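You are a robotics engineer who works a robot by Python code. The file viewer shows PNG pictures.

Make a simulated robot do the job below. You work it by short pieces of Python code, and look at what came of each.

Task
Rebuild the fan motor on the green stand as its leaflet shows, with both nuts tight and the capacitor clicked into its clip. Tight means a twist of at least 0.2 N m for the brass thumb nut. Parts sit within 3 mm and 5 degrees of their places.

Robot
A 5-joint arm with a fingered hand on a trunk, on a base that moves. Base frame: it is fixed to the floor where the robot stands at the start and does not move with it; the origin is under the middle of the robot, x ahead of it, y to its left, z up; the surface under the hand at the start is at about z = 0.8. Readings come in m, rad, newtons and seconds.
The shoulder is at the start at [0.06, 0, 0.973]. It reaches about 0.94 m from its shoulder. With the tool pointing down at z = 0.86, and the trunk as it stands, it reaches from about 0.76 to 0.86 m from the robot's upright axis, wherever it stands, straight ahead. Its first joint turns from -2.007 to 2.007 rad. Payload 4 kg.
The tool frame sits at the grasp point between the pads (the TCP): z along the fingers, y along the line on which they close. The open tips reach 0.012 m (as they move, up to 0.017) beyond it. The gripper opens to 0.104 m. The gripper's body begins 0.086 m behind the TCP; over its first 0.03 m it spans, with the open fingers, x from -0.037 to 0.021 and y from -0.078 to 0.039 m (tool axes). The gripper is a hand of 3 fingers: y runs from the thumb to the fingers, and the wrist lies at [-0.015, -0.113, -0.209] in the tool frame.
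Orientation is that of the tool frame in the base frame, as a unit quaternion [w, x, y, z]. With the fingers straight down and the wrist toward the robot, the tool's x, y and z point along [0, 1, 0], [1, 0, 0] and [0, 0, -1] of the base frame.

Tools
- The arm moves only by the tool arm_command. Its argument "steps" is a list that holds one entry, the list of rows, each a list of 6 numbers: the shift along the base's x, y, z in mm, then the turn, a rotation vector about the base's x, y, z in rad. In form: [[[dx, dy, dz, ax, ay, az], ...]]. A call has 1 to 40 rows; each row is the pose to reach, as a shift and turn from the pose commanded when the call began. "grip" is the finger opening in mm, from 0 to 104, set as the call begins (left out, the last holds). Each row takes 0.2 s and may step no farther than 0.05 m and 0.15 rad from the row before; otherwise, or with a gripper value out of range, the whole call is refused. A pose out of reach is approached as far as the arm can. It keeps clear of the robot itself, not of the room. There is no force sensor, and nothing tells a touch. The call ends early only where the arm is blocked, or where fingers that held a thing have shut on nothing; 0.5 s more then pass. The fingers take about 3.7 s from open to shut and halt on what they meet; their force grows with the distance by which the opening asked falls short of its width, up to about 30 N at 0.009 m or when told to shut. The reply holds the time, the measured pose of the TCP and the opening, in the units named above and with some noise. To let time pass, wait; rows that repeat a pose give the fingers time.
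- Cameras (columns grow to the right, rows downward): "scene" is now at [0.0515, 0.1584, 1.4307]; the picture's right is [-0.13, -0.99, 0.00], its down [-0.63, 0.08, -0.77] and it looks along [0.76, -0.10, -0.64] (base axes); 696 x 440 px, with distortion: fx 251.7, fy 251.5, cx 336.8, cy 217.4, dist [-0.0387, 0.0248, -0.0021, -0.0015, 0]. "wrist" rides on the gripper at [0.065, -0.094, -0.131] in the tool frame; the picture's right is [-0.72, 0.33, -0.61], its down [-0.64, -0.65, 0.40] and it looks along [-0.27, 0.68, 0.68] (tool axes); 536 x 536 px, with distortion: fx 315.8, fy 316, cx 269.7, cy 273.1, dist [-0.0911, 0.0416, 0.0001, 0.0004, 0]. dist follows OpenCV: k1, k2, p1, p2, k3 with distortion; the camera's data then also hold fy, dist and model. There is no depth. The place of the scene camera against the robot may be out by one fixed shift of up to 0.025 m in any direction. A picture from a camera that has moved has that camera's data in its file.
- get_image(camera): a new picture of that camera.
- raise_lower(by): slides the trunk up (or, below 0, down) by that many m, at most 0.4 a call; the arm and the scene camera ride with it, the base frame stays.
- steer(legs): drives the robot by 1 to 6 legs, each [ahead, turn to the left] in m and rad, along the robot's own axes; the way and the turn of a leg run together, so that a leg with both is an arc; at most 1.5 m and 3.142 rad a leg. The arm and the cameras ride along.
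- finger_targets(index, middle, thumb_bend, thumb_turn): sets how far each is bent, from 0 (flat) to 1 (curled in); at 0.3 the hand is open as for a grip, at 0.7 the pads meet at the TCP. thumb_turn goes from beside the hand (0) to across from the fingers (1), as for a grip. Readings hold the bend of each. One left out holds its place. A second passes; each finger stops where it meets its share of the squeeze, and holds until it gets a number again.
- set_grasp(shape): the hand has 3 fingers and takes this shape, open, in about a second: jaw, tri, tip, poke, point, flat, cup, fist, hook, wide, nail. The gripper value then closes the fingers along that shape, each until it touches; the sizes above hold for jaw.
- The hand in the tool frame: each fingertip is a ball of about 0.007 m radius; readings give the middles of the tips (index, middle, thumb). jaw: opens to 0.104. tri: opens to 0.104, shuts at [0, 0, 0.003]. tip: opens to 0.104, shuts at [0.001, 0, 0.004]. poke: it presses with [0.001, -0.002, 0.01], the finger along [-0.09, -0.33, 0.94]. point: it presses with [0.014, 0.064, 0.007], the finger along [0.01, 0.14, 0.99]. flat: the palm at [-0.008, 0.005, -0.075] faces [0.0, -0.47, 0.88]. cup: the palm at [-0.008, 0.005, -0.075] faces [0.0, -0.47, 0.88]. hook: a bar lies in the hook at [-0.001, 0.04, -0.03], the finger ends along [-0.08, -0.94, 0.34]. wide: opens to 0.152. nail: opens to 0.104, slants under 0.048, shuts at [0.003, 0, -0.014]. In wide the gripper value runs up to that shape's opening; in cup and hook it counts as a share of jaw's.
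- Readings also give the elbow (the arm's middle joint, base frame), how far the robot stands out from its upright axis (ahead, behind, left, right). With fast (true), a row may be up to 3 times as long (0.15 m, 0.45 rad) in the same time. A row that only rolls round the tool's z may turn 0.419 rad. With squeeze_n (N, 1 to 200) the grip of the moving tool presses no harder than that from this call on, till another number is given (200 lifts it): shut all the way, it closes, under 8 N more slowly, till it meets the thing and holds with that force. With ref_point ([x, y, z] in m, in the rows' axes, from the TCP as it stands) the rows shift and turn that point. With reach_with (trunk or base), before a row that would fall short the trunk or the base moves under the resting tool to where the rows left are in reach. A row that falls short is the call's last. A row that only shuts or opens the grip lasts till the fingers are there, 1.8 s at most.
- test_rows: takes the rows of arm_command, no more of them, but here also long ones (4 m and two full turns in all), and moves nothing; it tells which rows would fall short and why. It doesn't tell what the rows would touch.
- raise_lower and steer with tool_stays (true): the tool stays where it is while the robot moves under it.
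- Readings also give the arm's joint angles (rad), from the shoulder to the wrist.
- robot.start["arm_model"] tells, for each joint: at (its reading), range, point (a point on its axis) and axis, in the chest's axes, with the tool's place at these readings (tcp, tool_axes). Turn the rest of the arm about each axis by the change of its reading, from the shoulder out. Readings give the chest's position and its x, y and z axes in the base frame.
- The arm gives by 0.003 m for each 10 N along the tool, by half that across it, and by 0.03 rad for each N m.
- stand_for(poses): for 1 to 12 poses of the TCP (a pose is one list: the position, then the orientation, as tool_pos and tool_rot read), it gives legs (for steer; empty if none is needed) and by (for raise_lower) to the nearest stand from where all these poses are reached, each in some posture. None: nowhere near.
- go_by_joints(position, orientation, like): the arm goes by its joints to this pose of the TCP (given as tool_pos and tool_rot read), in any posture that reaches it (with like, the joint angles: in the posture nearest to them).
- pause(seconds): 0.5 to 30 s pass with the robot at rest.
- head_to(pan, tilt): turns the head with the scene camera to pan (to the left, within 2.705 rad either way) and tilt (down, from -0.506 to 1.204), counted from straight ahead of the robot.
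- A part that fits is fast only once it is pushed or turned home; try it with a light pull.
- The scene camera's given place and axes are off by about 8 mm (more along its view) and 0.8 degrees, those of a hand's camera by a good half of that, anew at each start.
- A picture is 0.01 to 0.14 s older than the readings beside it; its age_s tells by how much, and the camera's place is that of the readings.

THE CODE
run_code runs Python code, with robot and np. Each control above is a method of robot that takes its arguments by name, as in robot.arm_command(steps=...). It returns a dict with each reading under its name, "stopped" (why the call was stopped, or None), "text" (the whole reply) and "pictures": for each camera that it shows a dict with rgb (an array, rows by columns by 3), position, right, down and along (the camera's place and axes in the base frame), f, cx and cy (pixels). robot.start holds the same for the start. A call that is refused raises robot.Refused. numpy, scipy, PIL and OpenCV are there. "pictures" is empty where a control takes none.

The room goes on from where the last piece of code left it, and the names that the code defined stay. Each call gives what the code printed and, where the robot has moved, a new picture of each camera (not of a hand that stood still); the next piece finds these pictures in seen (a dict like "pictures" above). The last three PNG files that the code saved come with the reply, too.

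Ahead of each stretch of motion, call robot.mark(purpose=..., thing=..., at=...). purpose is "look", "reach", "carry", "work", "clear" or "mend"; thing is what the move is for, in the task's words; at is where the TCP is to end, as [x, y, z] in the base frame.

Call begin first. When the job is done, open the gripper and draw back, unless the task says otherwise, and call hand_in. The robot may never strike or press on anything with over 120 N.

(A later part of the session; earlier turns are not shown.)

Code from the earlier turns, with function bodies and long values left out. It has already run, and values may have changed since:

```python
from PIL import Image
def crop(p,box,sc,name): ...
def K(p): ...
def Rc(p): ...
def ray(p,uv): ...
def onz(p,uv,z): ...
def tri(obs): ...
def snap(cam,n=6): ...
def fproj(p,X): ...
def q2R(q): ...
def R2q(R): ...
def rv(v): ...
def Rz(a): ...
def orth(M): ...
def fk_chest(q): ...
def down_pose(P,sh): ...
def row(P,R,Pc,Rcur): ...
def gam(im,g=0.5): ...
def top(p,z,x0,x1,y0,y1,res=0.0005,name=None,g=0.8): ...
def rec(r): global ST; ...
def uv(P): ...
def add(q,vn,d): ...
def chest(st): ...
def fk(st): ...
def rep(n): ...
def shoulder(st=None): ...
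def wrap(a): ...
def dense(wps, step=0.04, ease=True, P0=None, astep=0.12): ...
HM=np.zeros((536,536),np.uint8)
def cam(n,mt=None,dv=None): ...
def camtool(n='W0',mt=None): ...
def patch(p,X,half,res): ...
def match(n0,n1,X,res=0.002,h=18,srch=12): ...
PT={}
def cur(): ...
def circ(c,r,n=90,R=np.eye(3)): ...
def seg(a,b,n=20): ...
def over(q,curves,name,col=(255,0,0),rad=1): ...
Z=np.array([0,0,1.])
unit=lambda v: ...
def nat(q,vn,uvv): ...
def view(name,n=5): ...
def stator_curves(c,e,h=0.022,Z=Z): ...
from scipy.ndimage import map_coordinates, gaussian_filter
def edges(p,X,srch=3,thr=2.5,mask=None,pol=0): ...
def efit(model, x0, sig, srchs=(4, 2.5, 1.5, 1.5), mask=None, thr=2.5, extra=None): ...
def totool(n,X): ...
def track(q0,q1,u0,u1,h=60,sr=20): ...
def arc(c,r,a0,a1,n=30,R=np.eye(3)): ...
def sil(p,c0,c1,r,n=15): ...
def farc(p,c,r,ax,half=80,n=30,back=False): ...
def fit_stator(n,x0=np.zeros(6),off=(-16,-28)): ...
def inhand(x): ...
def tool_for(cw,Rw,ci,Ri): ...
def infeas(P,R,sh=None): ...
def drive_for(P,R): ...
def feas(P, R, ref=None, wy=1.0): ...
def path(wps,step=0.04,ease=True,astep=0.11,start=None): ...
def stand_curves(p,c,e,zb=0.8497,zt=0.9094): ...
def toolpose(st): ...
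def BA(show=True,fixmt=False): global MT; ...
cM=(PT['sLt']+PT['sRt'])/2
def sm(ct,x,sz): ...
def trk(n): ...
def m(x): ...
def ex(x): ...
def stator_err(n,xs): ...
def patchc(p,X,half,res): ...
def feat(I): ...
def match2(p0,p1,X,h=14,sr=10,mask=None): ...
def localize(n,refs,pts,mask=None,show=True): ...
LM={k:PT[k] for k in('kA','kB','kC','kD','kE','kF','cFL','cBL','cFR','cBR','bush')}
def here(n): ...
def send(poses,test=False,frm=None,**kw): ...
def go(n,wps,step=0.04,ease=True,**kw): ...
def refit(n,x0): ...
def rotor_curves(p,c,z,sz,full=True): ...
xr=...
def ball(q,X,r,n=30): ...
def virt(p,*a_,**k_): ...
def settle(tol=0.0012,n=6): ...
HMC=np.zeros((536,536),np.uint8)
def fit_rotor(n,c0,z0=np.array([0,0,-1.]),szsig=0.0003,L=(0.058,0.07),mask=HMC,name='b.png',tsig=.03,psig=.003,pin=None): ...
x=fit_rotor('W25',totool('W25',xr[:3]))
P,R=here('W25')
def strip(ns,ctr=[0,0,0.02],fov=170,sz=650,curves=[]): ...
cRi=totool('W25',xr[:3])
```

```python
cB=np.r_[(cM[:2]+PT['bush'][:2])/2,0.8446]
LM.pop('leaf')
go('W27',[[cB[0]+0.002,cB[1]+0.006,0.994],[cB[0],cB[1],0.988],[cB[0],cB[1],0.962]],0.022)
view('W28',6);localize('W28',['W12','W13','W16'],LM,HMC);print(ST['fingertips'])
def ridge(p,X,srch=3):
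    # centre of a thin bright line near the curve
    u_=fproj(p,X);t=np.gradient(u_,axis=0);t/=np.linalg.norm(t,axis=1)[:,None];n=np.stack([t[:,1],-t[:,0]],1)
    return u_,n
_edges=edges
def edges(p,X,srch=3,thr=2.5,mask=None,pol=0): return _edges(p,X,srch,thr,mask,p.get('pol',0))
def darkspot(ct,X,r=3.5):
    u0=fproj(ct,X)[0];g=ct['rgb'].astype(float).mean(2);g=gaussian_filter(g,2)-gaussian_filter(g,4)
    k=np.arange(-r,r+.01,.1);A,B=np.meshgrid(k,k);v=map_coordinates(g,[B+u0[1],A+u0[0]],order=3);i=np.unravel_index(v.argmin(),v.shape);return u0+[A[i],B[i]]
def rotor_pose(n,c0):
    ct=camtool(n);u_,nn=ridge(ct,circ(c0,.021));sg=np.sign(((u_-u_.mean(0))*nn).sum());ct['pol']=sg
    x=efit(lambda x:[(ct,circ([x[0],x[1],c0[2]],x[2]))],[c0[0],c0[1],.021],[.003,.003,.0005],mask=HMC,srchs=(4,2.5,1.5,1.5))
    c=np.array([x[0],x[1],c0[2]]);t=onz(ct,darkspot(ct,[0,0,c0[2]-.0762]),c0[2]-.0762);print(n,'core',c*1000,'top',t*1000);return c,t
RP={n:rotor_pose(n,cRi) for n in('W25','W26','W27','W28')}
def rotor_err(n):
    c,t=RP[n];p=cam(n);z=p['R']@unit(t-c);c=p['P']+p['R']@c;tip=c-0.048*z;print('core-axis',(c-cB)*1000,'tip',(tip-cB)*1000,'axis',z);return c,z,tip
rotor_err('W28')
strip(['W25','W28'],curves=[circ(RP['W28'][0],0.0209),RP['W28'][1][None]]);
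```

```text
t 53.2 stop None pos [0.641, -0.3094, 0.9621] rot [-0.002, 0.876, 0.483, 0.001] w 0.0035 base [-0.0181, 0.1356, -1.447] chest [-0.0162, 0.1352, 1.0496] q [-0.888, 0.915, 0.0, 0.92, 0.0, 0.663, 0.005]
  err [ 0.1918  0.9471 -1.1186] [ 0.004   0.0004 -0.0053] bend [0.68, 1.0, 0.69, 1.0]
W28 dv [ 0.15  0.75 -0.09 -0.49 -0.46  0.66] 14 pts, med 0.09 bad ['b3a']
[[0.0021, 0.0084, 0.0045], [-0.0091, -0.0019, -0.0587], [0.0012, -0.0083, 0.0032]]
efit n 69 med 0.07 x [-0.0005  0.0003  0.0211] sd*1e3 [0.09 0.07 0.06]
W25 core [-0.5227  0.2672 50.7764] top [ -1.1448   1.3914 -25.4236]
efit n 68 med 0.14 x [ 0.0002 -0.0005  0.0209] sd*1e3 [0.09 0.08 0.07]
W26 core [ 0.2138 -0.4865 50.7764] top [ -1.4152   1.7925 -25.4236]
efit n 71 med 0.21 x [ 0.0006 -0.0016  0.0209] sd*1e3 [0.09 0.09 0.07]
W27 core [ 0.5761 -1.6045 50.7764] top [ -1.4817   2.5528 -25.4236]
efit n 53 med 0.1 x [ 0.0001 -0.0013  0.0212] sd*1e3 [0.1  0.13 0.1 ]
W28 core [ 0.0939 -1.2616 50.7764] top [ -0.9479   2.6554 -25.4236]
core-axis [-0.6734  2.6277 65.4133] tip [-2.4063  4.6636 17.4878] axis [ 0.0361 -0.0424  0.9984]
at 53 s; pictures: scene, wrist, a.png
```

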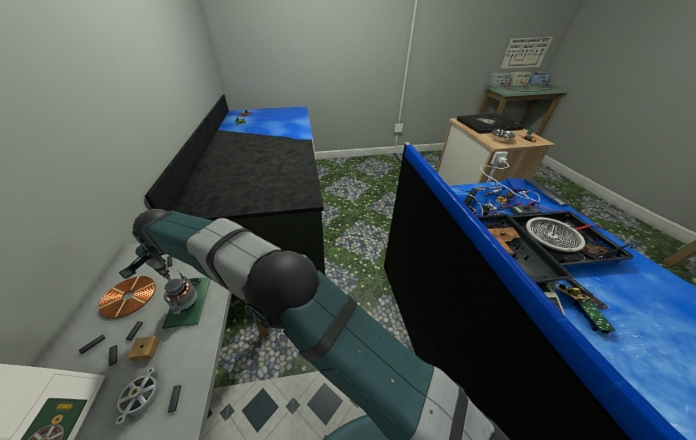

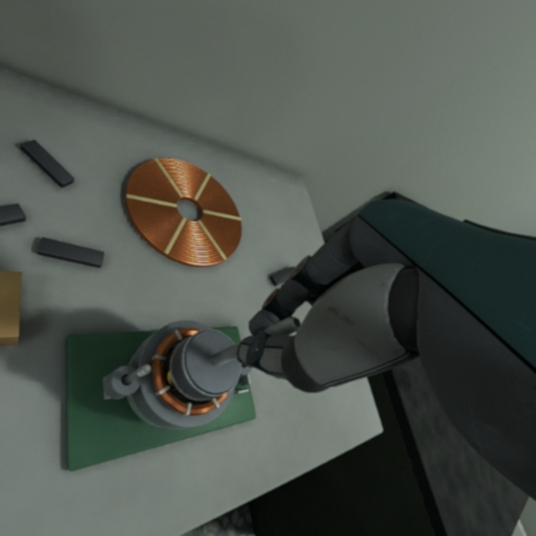

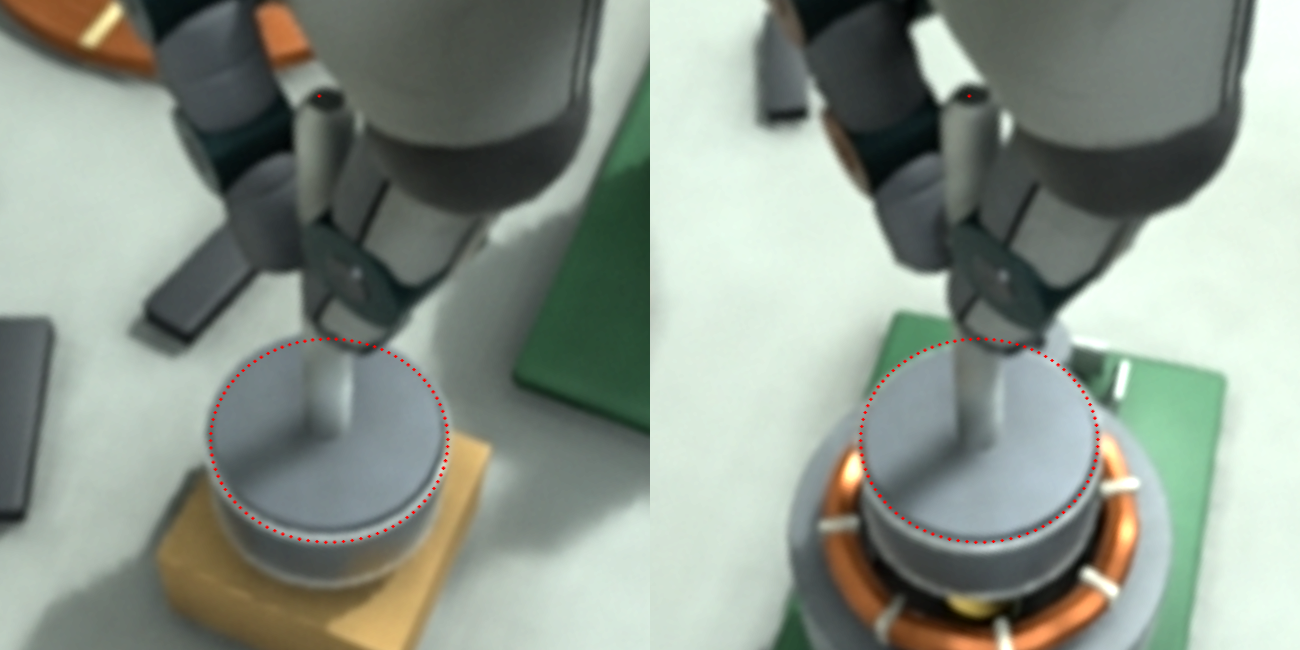

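```python
for n in('W22','W24'):
    p=cam(n);ct=camtool(n)
c24=totool('W24',xr[:3]);RP['W24']=rotor_pose('W24',c24)
LT=0.0772
def rotor_pose(n,c0):
    ct=camtool(n);u_,nn=ridge(ct,circ(c0,.021));sg=np.sign(((u_-u_.mean(0))*nn).sum());ct['pol']=sg
    x=efit(lambda x:[(ct,circ([x[0],x[1],c0[2]],x[2]))],[c0[0],c0[1],.021],[.003,.003,.0001],mask=HMC,srchs=(4,2.5,1.5,1.5))
    c=np.array([x[0],x[1],c0[2]]);t=onz(ct,darkspot(ct,[0,0.001,c0[2]-LT]),c0[2]-LT);print(n,'core',c*1000,'top',t*1000);return c,t
RP['W28']=rotor_pose('W28',cRi);c_,z_,tip=rotor_err('W28')
def upright(n,c_,z_,target):
    P,R=here(n);M=rv(np.cross(z_,Z));P=target+M@(P-c_);return feas(P,M@R,ref=target,wy=1e4)
go('W28',[upright('W28',c_,z_,cB+0.058*Z)],0.004,ease=False)
view('W29',6);localize('W29',['W12','W13','W16'],LM,HMC);print(ST['fingertips'])
RP['W29']=rotor_pose('W29',RP['W28'][0]);c_,z_,tip=rotor_err('W29')
```

```text
efit n 69 med 0.11 x [0.0002 0.0016 0.0211] sd*1e3 [0.09 0.08 0.06]
W24 core [ 0.2201  1.5731 51.717 ] top [ -1.4603   2.6021 -24.483 ]
efit n 53 med 0.11 x [ 0.0001 -0.0013  0.0211] sd*1e3 [0.1  0.12 0.09]
W28 core [ 0.1401 -1.3344 50.7764] top [ -0.3355   1.7724 -26.4236]
core-axis [-0.7103  2.7056 65.4135] tip [-2.1837  4.1524 17.458 ] axis [ 0.0307 -0.0301  0.9991]
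t 53.9 stop None pos [0.6398, -0.3106, 0.9563] rot [0.02, 0.871, 0.49, 0.005] w 0.0035 base [-0.0181, 0.1356, -1.447] chest [-0.0161, 0.1351, 1.0495] q [-0.888, 0.883, 0.0, 1.009, 0.0, 0.564, -0.017]
  err [-0.5483 -0.2893  1.5158] [-0.0037  0.0031  0.0034] bend [0.68, 1.0, 0.69, 1.0]
W29 dv [-0.08  0.3  -0.31 -0.47 -0.06  0.05] 13 pts, med 0.07 bad []
[[0.0021, 0.0084, 0.0045], [-0.0091, -0.0019, -0.0587], [0.0012, -0.0083, 0.0032]]
efit n 55 med 0.16 x [ 0.0008 -0.0013  0.0211] sd*1e3 [0.1  0.12 0.08]
W29 core [ 0.847  -1.348  50.7764] top [ -0.427    1.7154 -26.4236]
core-axis [-0.42    0.415  59.1943] tip [-0.2842  0.6263 11.1949] axis [-0.0028 -0.0044  1.    ]
at 54 s; pictures: scene, wrist
```

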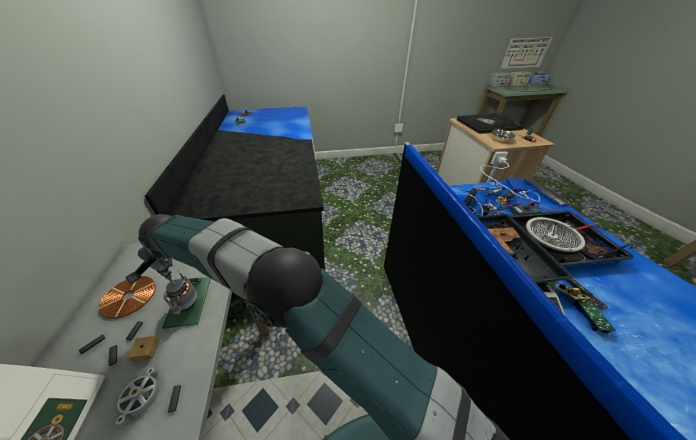

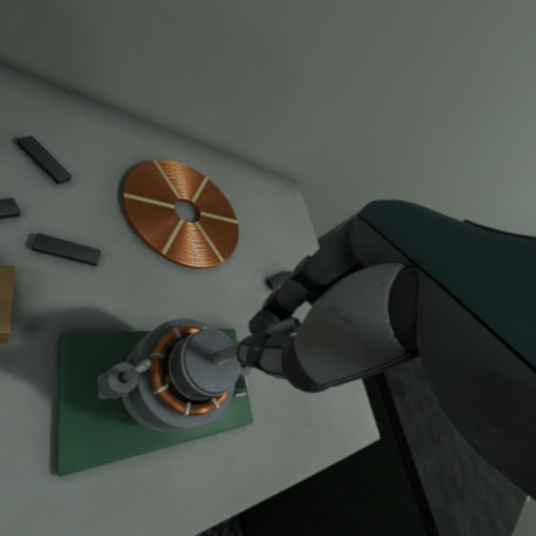

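```python
P,R=here('W29');go('W29',[(P+[0.0003,-0.0005,-0.004],R),(P+[0.0003,-0.0005,-0.019],R)],0.004,ease=False)
view('W30',6);localize('W30',['W12','W13','W16'],LM,HMC);print(ST['fingertips'])
RP['W30']=rotor_pose('W30',RP['W29'][0]);c_,z_,tip=rotor_err('W30')
strip(['W29','W30'],curves=[circ(RP['W29'][0],0.0209),RP['W29'][1][None]]);
```

```text
t 55.5 stop None pos [0.6407, -0.3134, 0.9366] rot [0.02, 0.871, 0.49, 0.005] w 0.0025 base [-0.0181, 0.1356, -1.447] chest [-0.0162, 0.1351, 1.0496] q [-0.888, 0.908, 0.0, 1.019, 0.0, 0.529, -0.017]
  err [ 0.8707 -1.7432 -0.1539] [-0.0005  0.0006 -0.001 ] bend [0.68, 1.0, 0.7, 1.0]
W30 dv [-0.04  1.54  0.17 -0.2  -0.68  0.2 ] 13 pts, med 0.1 bad ['b3a']
[[0.0021, 0.0084, 0.0045], [-0.0091, -0.0019, -0.0587], [0.003, -0.008, 0.0028]]
efit n 51 med 0.09 x [ 0.0012 -0.0018  0.0213] sd*1e3 [0.11 0.09 0.08]
W30 core [ 1.2395 -1.8447 50.7764] top [  0.7587   0.9838 -26.4236]
core-axis [ 0.5253  0.3228 40.1877] tip [ 0.5629  0.0506 -7.8115] axis [-0.0008  0.0057  1.    ]
at 55 s; pictures: scene, wrist, a.png
```

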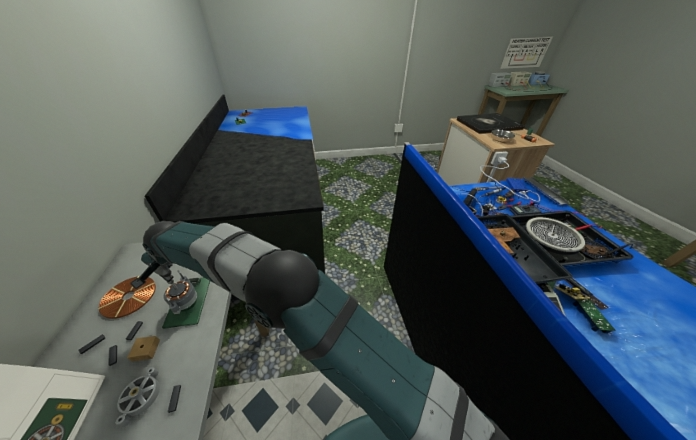

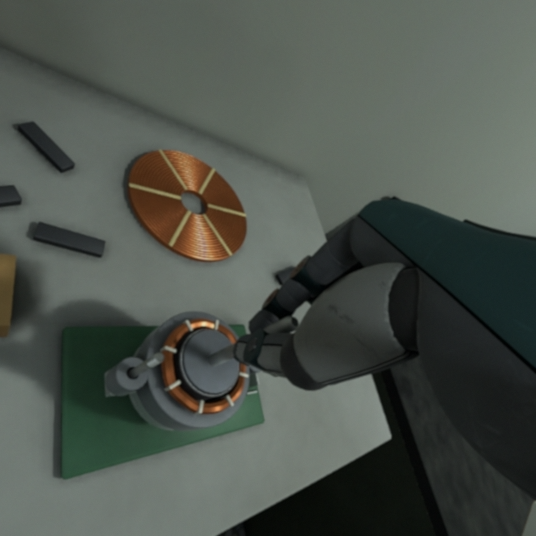

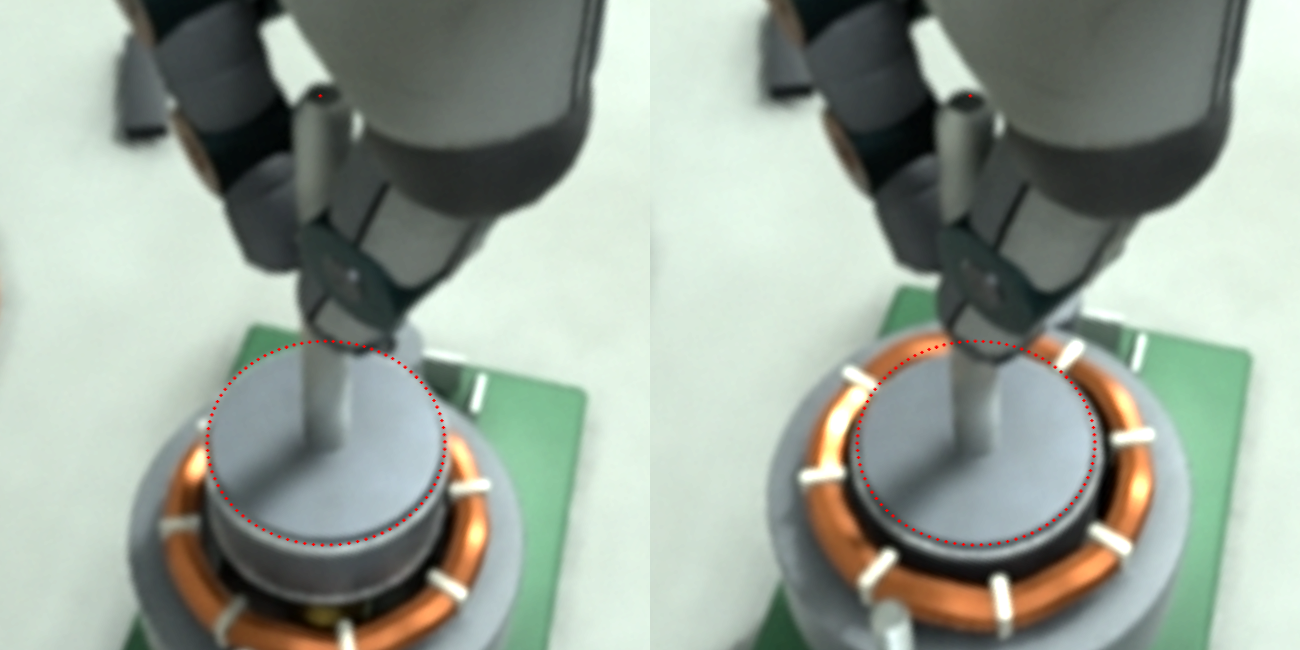

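```python
P,R=here('W30');go('W30',[(P+[-0.0002,0,-0.0142],R)],0.004,ease=False)
view('W31',6);localize('W31',['W12','W13','W16'],LM,HMC);print(ST['fingertips'])
RP['W31']=rotor_pose('W31',RP['W30'][0]);c_,z_,tip=rotor_err('W31')
strip(['W30','W31'],curves=[circ(RP['W30'][0],0.0209),RP['W30'][1][None]]);
b=virt(cam('W2'),(255,410),160,1200,name='b.png')
```

```text
t 56.6 stop None pos [0.6395, -0.3121, 0.9256] rot [0.021, 0.871, 0.491, 0.006] w 0.0026 base [-0.0181, 0.1356, -1.447] chest [-0.0164, 0.1352, 1.0496] q [-0.888, 0.918, 0.0, 1.035, 0.0, 0.501, -0.017]
  err [-0.5883 -0.7329  2.8279] [-0.0016 -0.001  -0.0003] bend [0.68, 1.0, 0.7, 1.0]
W31 dv [ 0.56  0.87 -0.24 -0.2  -0.73  0.09] 13 pts, med 0.11 bad ['kc']
[[0.0021, 0.0084, 0.0045], [-0.0091, -0.0019, -0.0587], [0.0021, -0.0074, 0.0027]]
efit n 37 med 0.15 x [ 0.0007 -0.0012  0.0217] sd*1e3 [0.16 0.12 0.12]
W31 core [ 0.723  -1.2263 50.7764] top [ -0.2064   1.9285 -26.4236]
core-axis [ 0.6637 -0.3532 28.6082] tip [  0.7776  -0.3316 -19.3916] axis [-0.0024 -0.0004  1.    ]
at 57 s; pictures: scene, wrist, a.png, b.png
```

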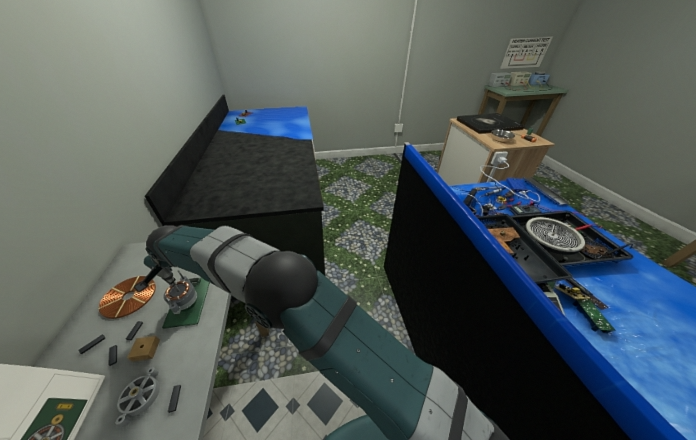

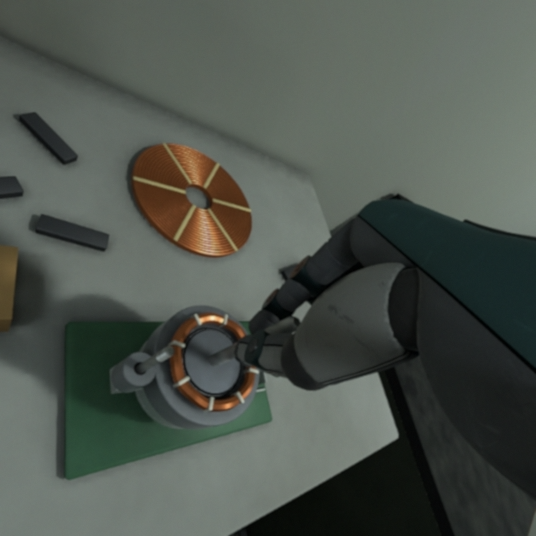

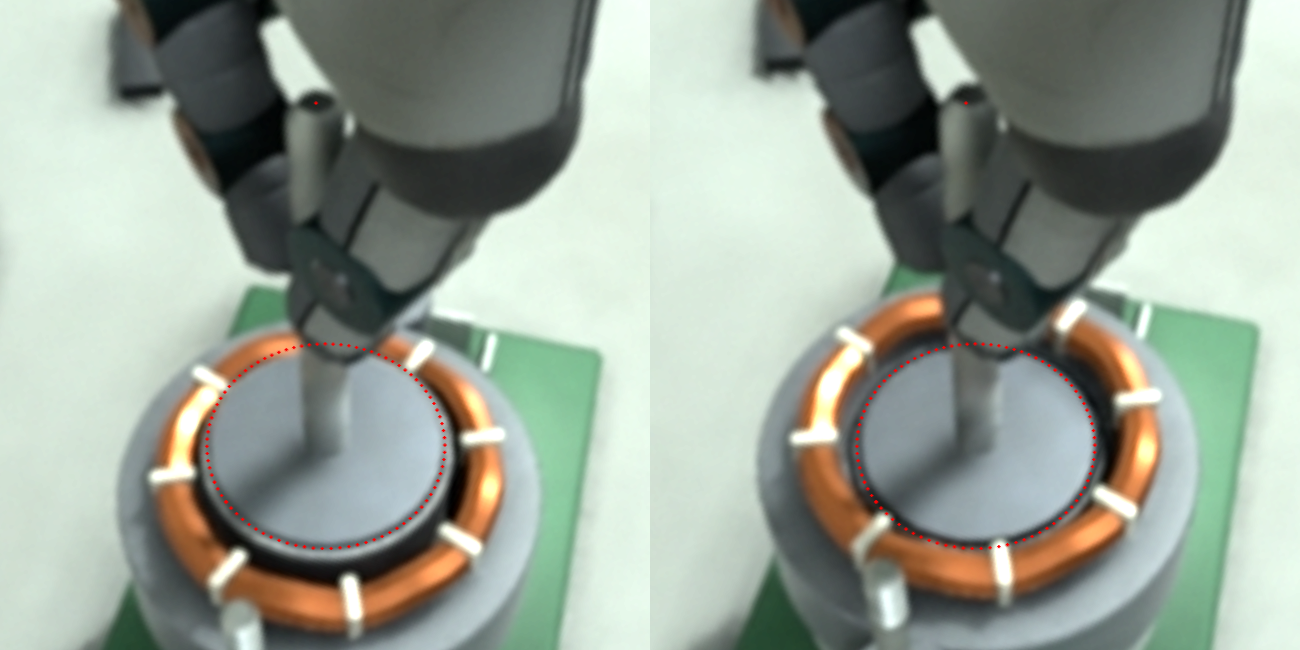

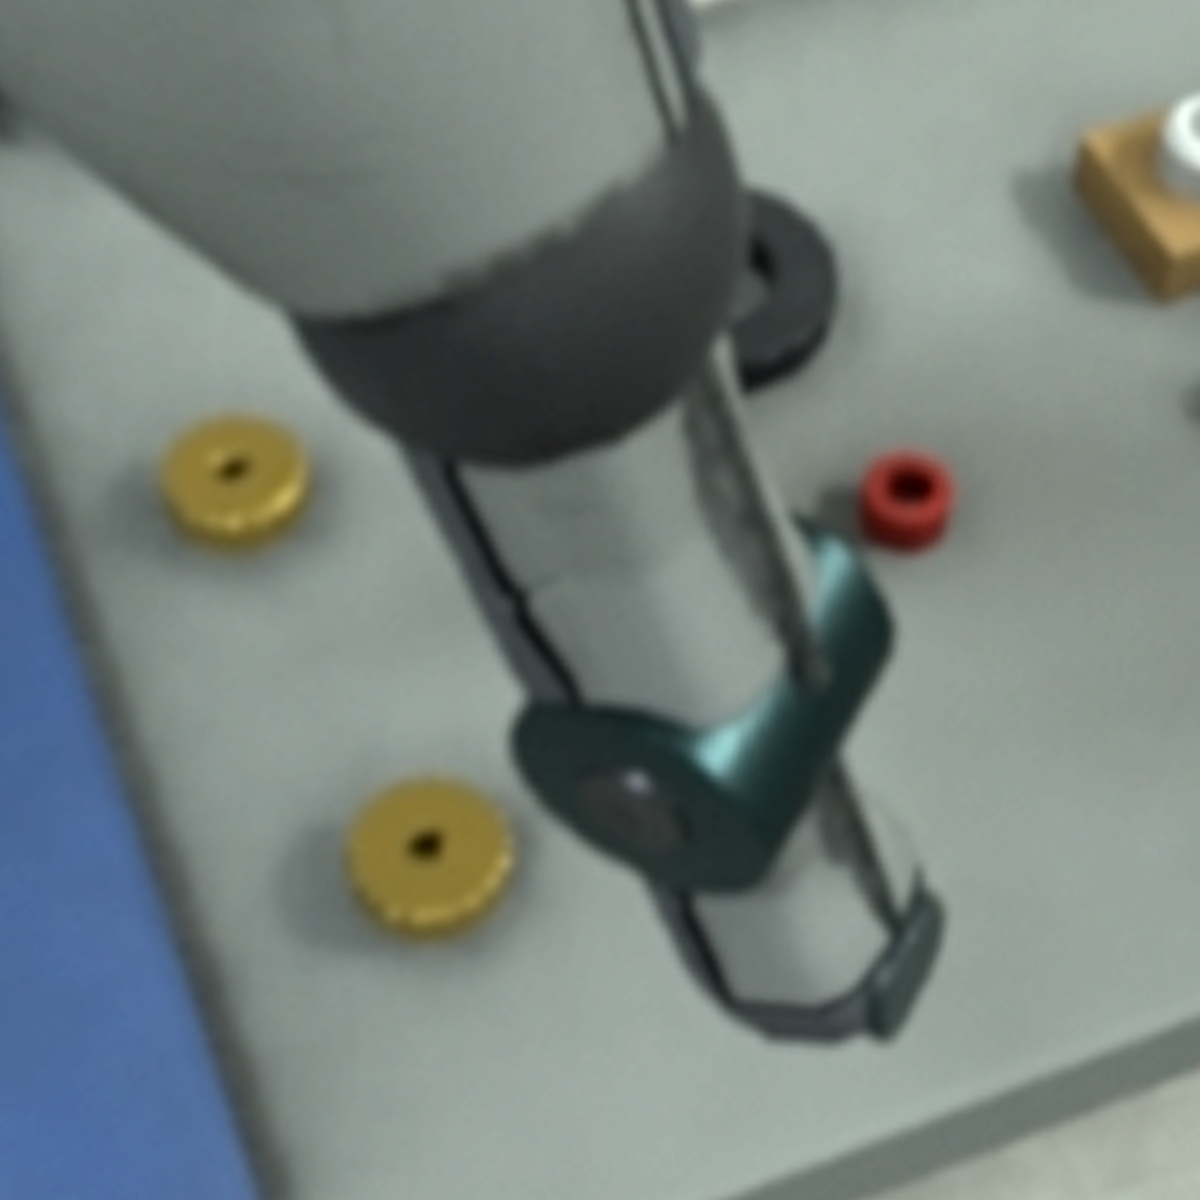

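```python
add(b,'W2',dict(nutA=(426,846),nutB=(233,468),sp=(909,485)))
cSp=onz(b,(909,485),0.812);nA=onz(b,(426,846),0.809);nB=onz(b,(233,468),0.809);print(cSp,nA,nB,uv(cSp))
P,R=here('W31')
robot.mark(purpose='clear',thing='rotor',at=[P[0],P[1],0.975])
go('W31',[(P+0.0015*Z,R)],grip=30,squeeze_n=12)
go(None,[[P[0],P[1],0.975]],0.025)
view('W32',6);localize('W32',['W12','W16','W28'],LM,HM);print(ST['fingertips'])
a=virt(cam('W32'),fproj(cam('W32'),cB+0.05*Z)[0],200,1200)
over(a,[circ(cB+0.0283*Z,.021),circ(cB+0.0283*Z,.0388),circ(cB+(0.0283+LT)*Z,.002,12)]+sil(a,cB+0.0283*Z,cB+0.102*Z,.004),'a.png')
send(path([[0.6,-0.1,0.96],[cSp[0],cSp[1]-0.025,0.87],[cSp[0],cSp[1],0.812]]),test=True)
```

```text
[0.5518 0.1832 0.812 ] [0.5025 0.2784 0.809 ] [0.5857 0.2965 0.809 ] [0.571  0.1096]
t 57.3 stop None pos [0.6393, -0.3124, 0.9253] rot [0.02, 0.872, 0.489, 0.005] w 0.0079 base [-0.0181, 0.1356, -1.447] chest [-0.0164, 0.1353, 1.0495] q [-0.887, 0.92, 0.0, 1.031, 0.0, 0.504, -0.017]
  err [-0.7104 -1.3677 -1.4673] [ 0.0003  0.0024 -0.0026] bend [0.66, 1.0, 0.68, 1.0]
t 58.9 stop None pos [0.6401, -0.3104, 0.9762] rot [0.002, 0.875, 0.483, 0.002] w 0.0303 base [-0.0181, 0.1356, -1.447] chest [-0.0163, 0.1352, 1.0496] q [-0.888, 0.899, 0.0, 0.911, 0.0, 0.681, 0.003]
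  err [-0.1709  0.4336  0.0736] [-0.0011 -0.005  -0.0039] bend [0.57, 0.93, 0.59, 1.0]
W32 dv [ 0.72  0.87 -0.29 -0.7  -0.98 -0.3 ] 15 pts, med 0.08 bad []
[[-0.0002, 0.0236, 0.0043], [-0.009, -0.0046, -0.0464], [-0.0007, -0.0233, 0.0023]]
every row is in reach
fingertips at the last pose, as now bent (base frame): [[0.575, 0.188, 0.808], [0.55, 0.174, 0.859], [0.53, 0.18, 0.81]]
at 59 s; pictures: scene, wrist, a.png
```

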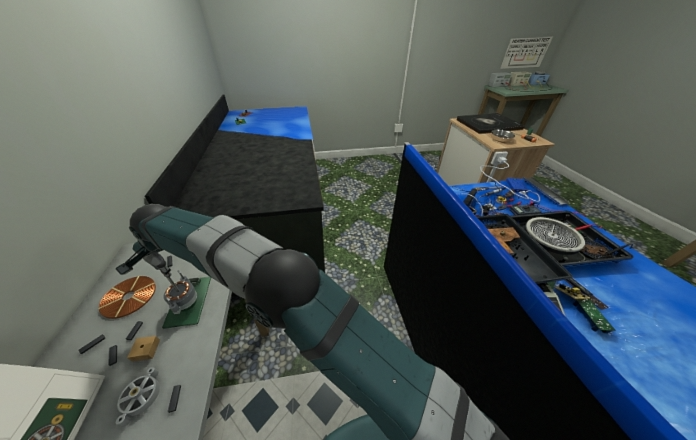

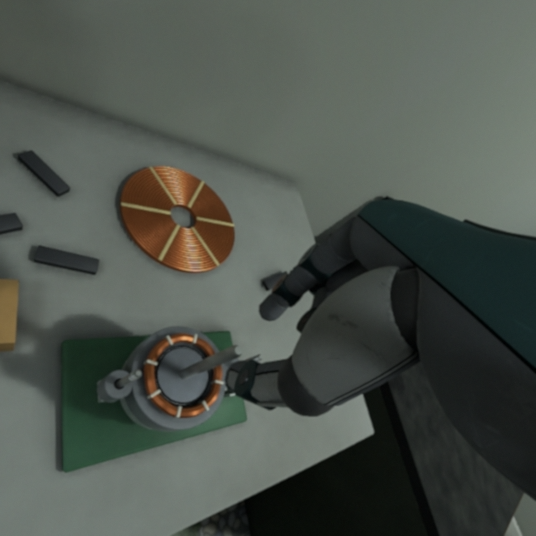

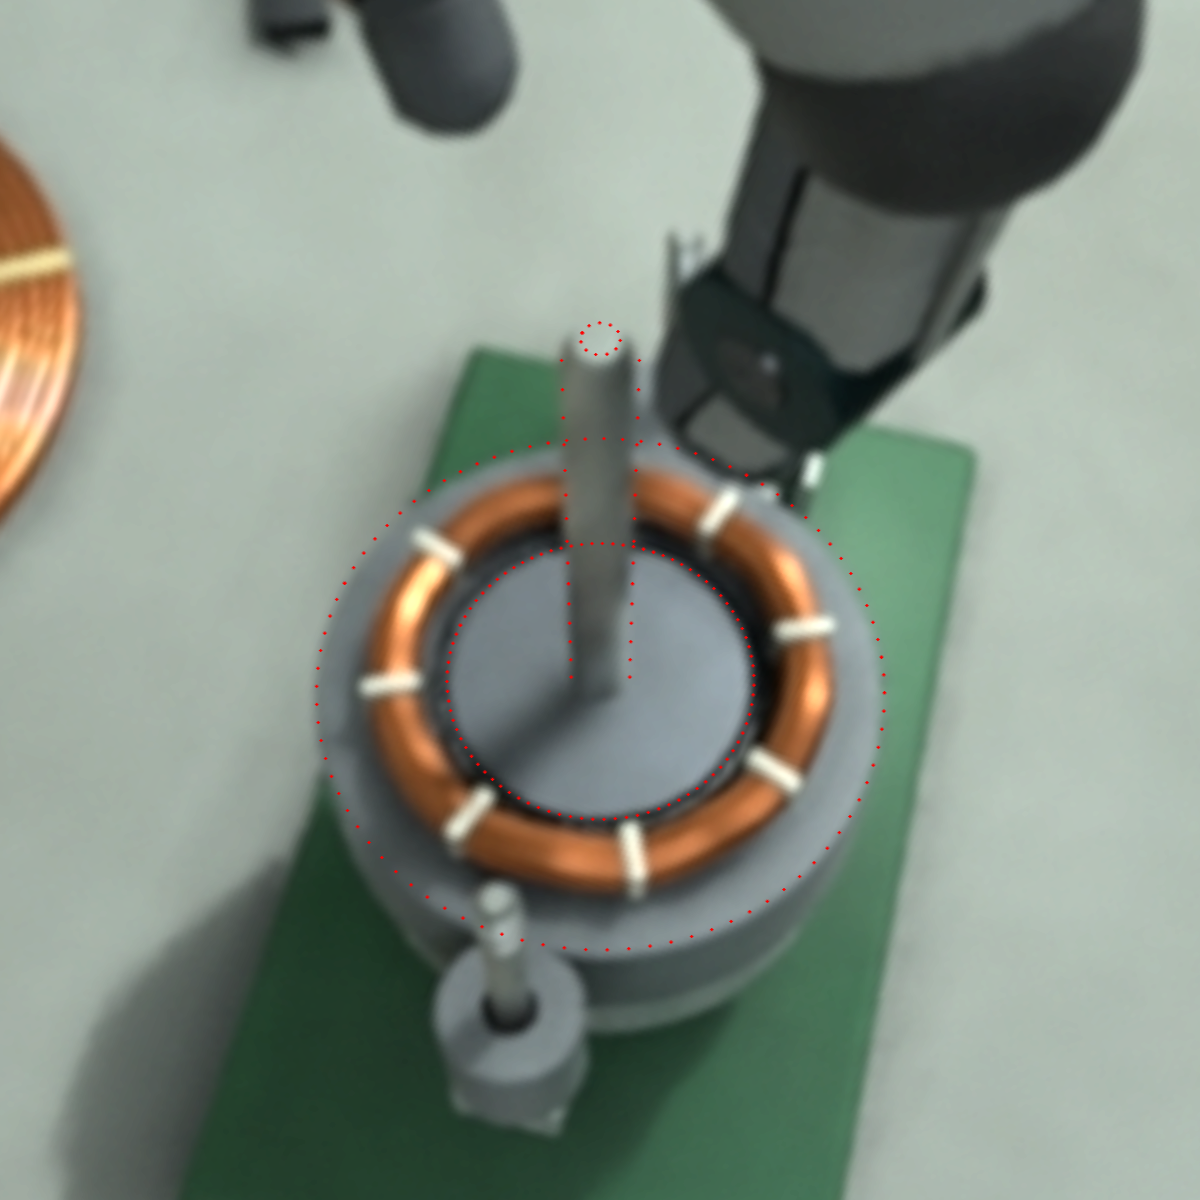

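```python
robot.mark(purpose='reach',thing='red spacer',at=[cSp[0],cSp[1],0.812])
rec(robot.set_grasp(shape='jaw'))
go(None,[[0.61,-0.2,0.965],[cSp[0],cSp[1]-0.06,0.88],[cSp[0]-0.003,cSp[1]-0.012,0.845]],0.045,grip=30)
view('W33',6);print(ST['fingertips'])
a=virt(cam('W33'),fproj(cam('W33'),cSp)[0],160,1200)
over(a,[circ(cSp,.009),circ(cSp,.0045,20),circ(cSp-.012*Z,.009)],'a.png');
```

```text
t 59.8 stop None pos [0.64, -0.3104, 0.9765] rot [0.002, 0.875, 0.483, 0.002] w 0.1009 base [-0.0181, 0.1356, -1.447] chest [-0.0164, 0.1353, 1.0496] q [-0.888, 0.899, 0.0, 0.909, 0.0, 0.681, 0.003]
t 63.3 stop None pos [0.5486, 0.1713, 0.8446] rot [-0.002, 0.654, 0.756, -0.004] w 0.0293 base [-0.0181, 0.1356, -1.447] chest [-0.0164, 0.1354, 1.0496] q [-1.588, 0.562, 0.0, 1.944, 0.0, -0.005, -0.005]
  err [-0.2194 -0.3806 -1.4409] [-0.0037  0.0059  0.0017] bend [0.58, 0.59, 0.59, 1.0]
[[0.0059, 0.0225, 0.0044], [-0.0113, 0.0217, 0.0031], [0.0001, -0.0233, 0.0026]]
at 63 s; pictures: scene, wrist, a.png
```

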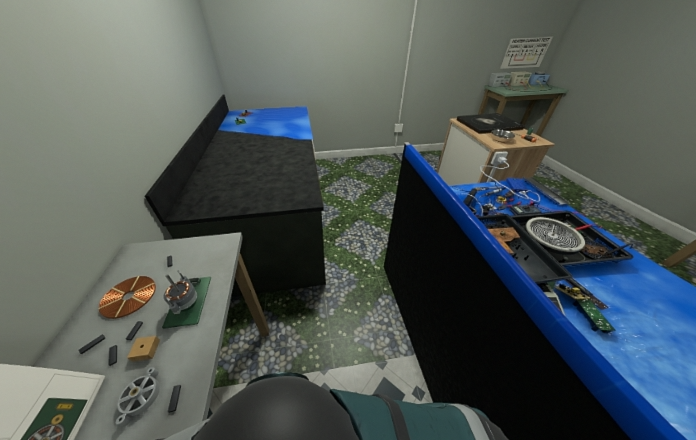

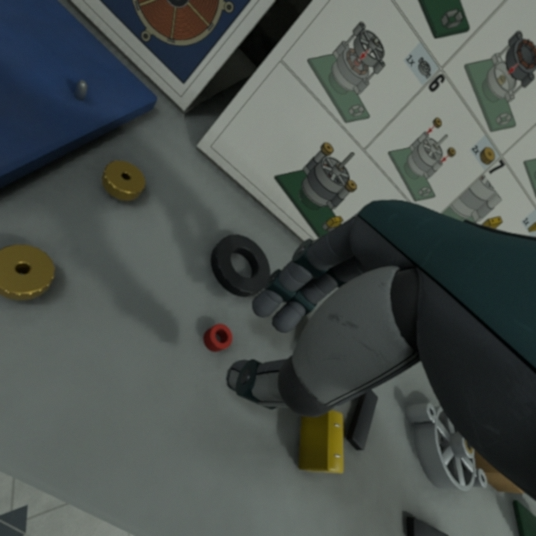

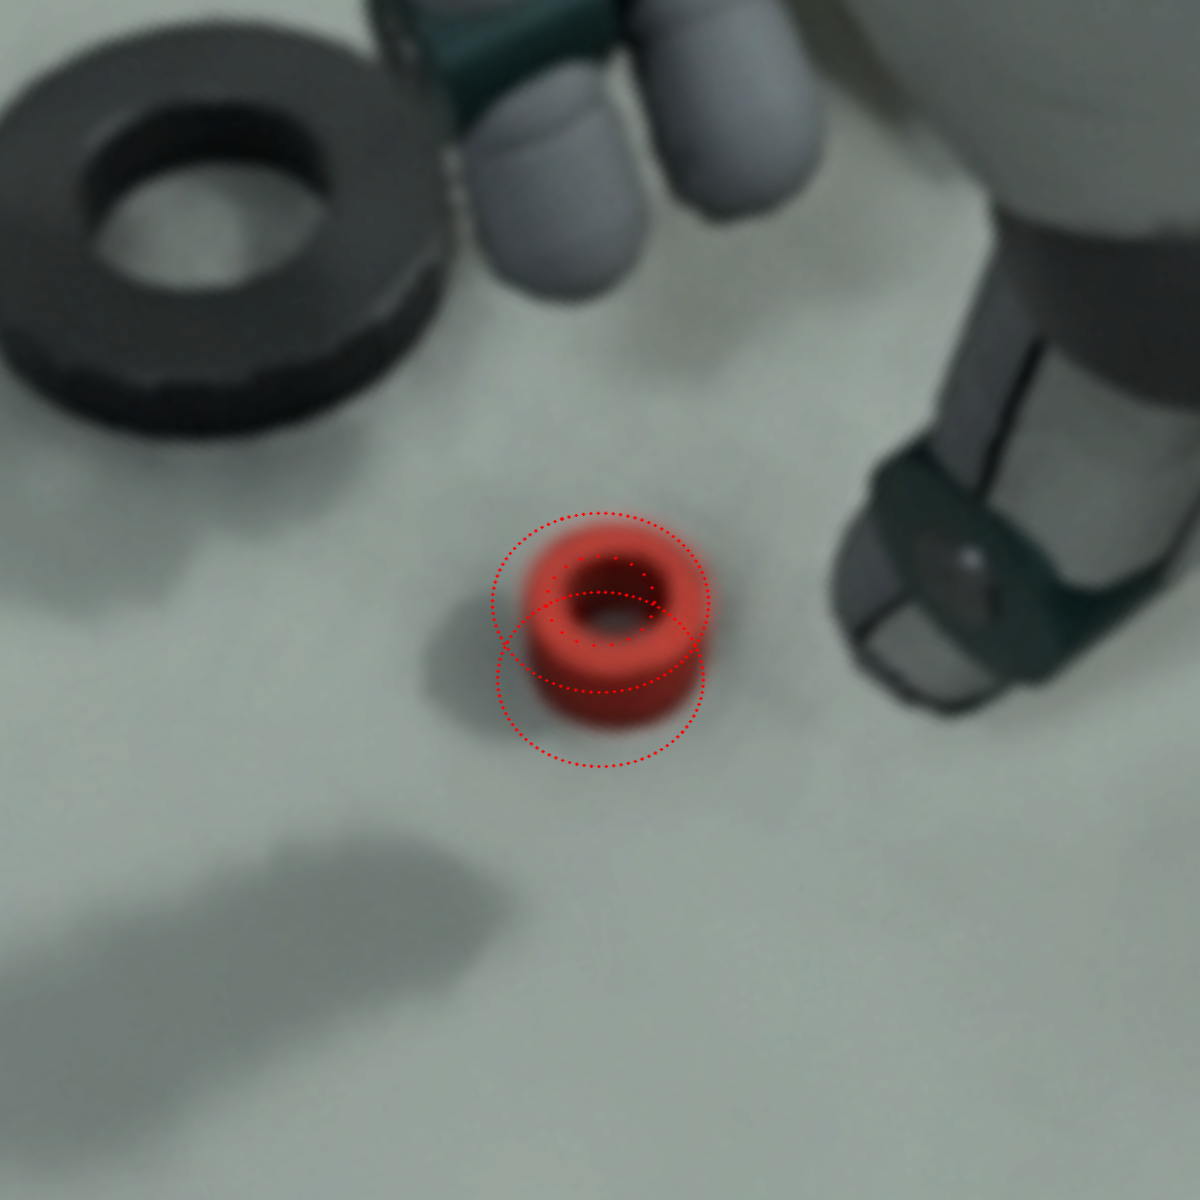

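```python
p33=cam('W33');add(a,'W33',dict(sp=(618,596)))
def ringfit(p,c0,r0,ri0,h0,zb=0.8,mask=None,sr=(3,2,1.5,1.5)):
    m=lambda x:[(p,farc(p,np.r_[x[:2],zb+x[4]],x[2],Z,95,40,True)),(p,circ(np.r_[x[:2],zb+x[4]],x[3],30)),(p,farc(p,np.r_[x[:2],zb],x[2],Z,80,36))]
    x=efit(m,[c0[0],c0[1],r0,ri0,h0],[.003,.003,.002,.002,.002],srchs=sr,mask=mask);return x,[k for _,k in m(x)]
xsp,cv_=ringfit(p33,onz(a,(618,596),0.81),.0078,.0043,.01);im1=over(a,cv_,None)[300:900,300:900]
qa=virt(p33,(25,272),90,600);xa,cv_=ringfit(p33,onz(p33,(22.5,268.5),0.809),.014,.003,.009);im2=over(qa,cv_,None)
qb=virt(p33,(124,180),70,600);xb,cv_=ringfit(p33,onz(p33,(126,176.5),0.809),.014,.003,.009);im3=over(qb,cv_,None)
Image.fromarray(np.hstack([im1,im2,im3])).save('a.png')
virt(p33,(400,125),250,1400,name='b.png',gain=1.7)
print('ring',onz(a,(205,195),0.808))
c=virt(p33,(380,440),200,1200,name='c.png',gain=1.8)
```

```text
efit n 106 med 0.07 x [0.5534 0.1811 0.0077 0.0043 0.0093] sd*1e3 [0.14 0.08 0.09 0.08 0.3 ]
efit n 67 med 0.17 x [0.5013 0.2762 0.0124 0.0027 0.012 ] sd*1e3 [0.2  0.22 0.12 0.05 0.7 ]
efit n 81 med 0.14 x [0.5838 0.2946 0.0124 0.0025 0.011 ] sd*1e3 [0.22 0.13 0.11 0.08 0.32]
ring [0.6121 0.2005 0.808 ]
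at 63 s; pictures: a.png, b.png, c.png
```

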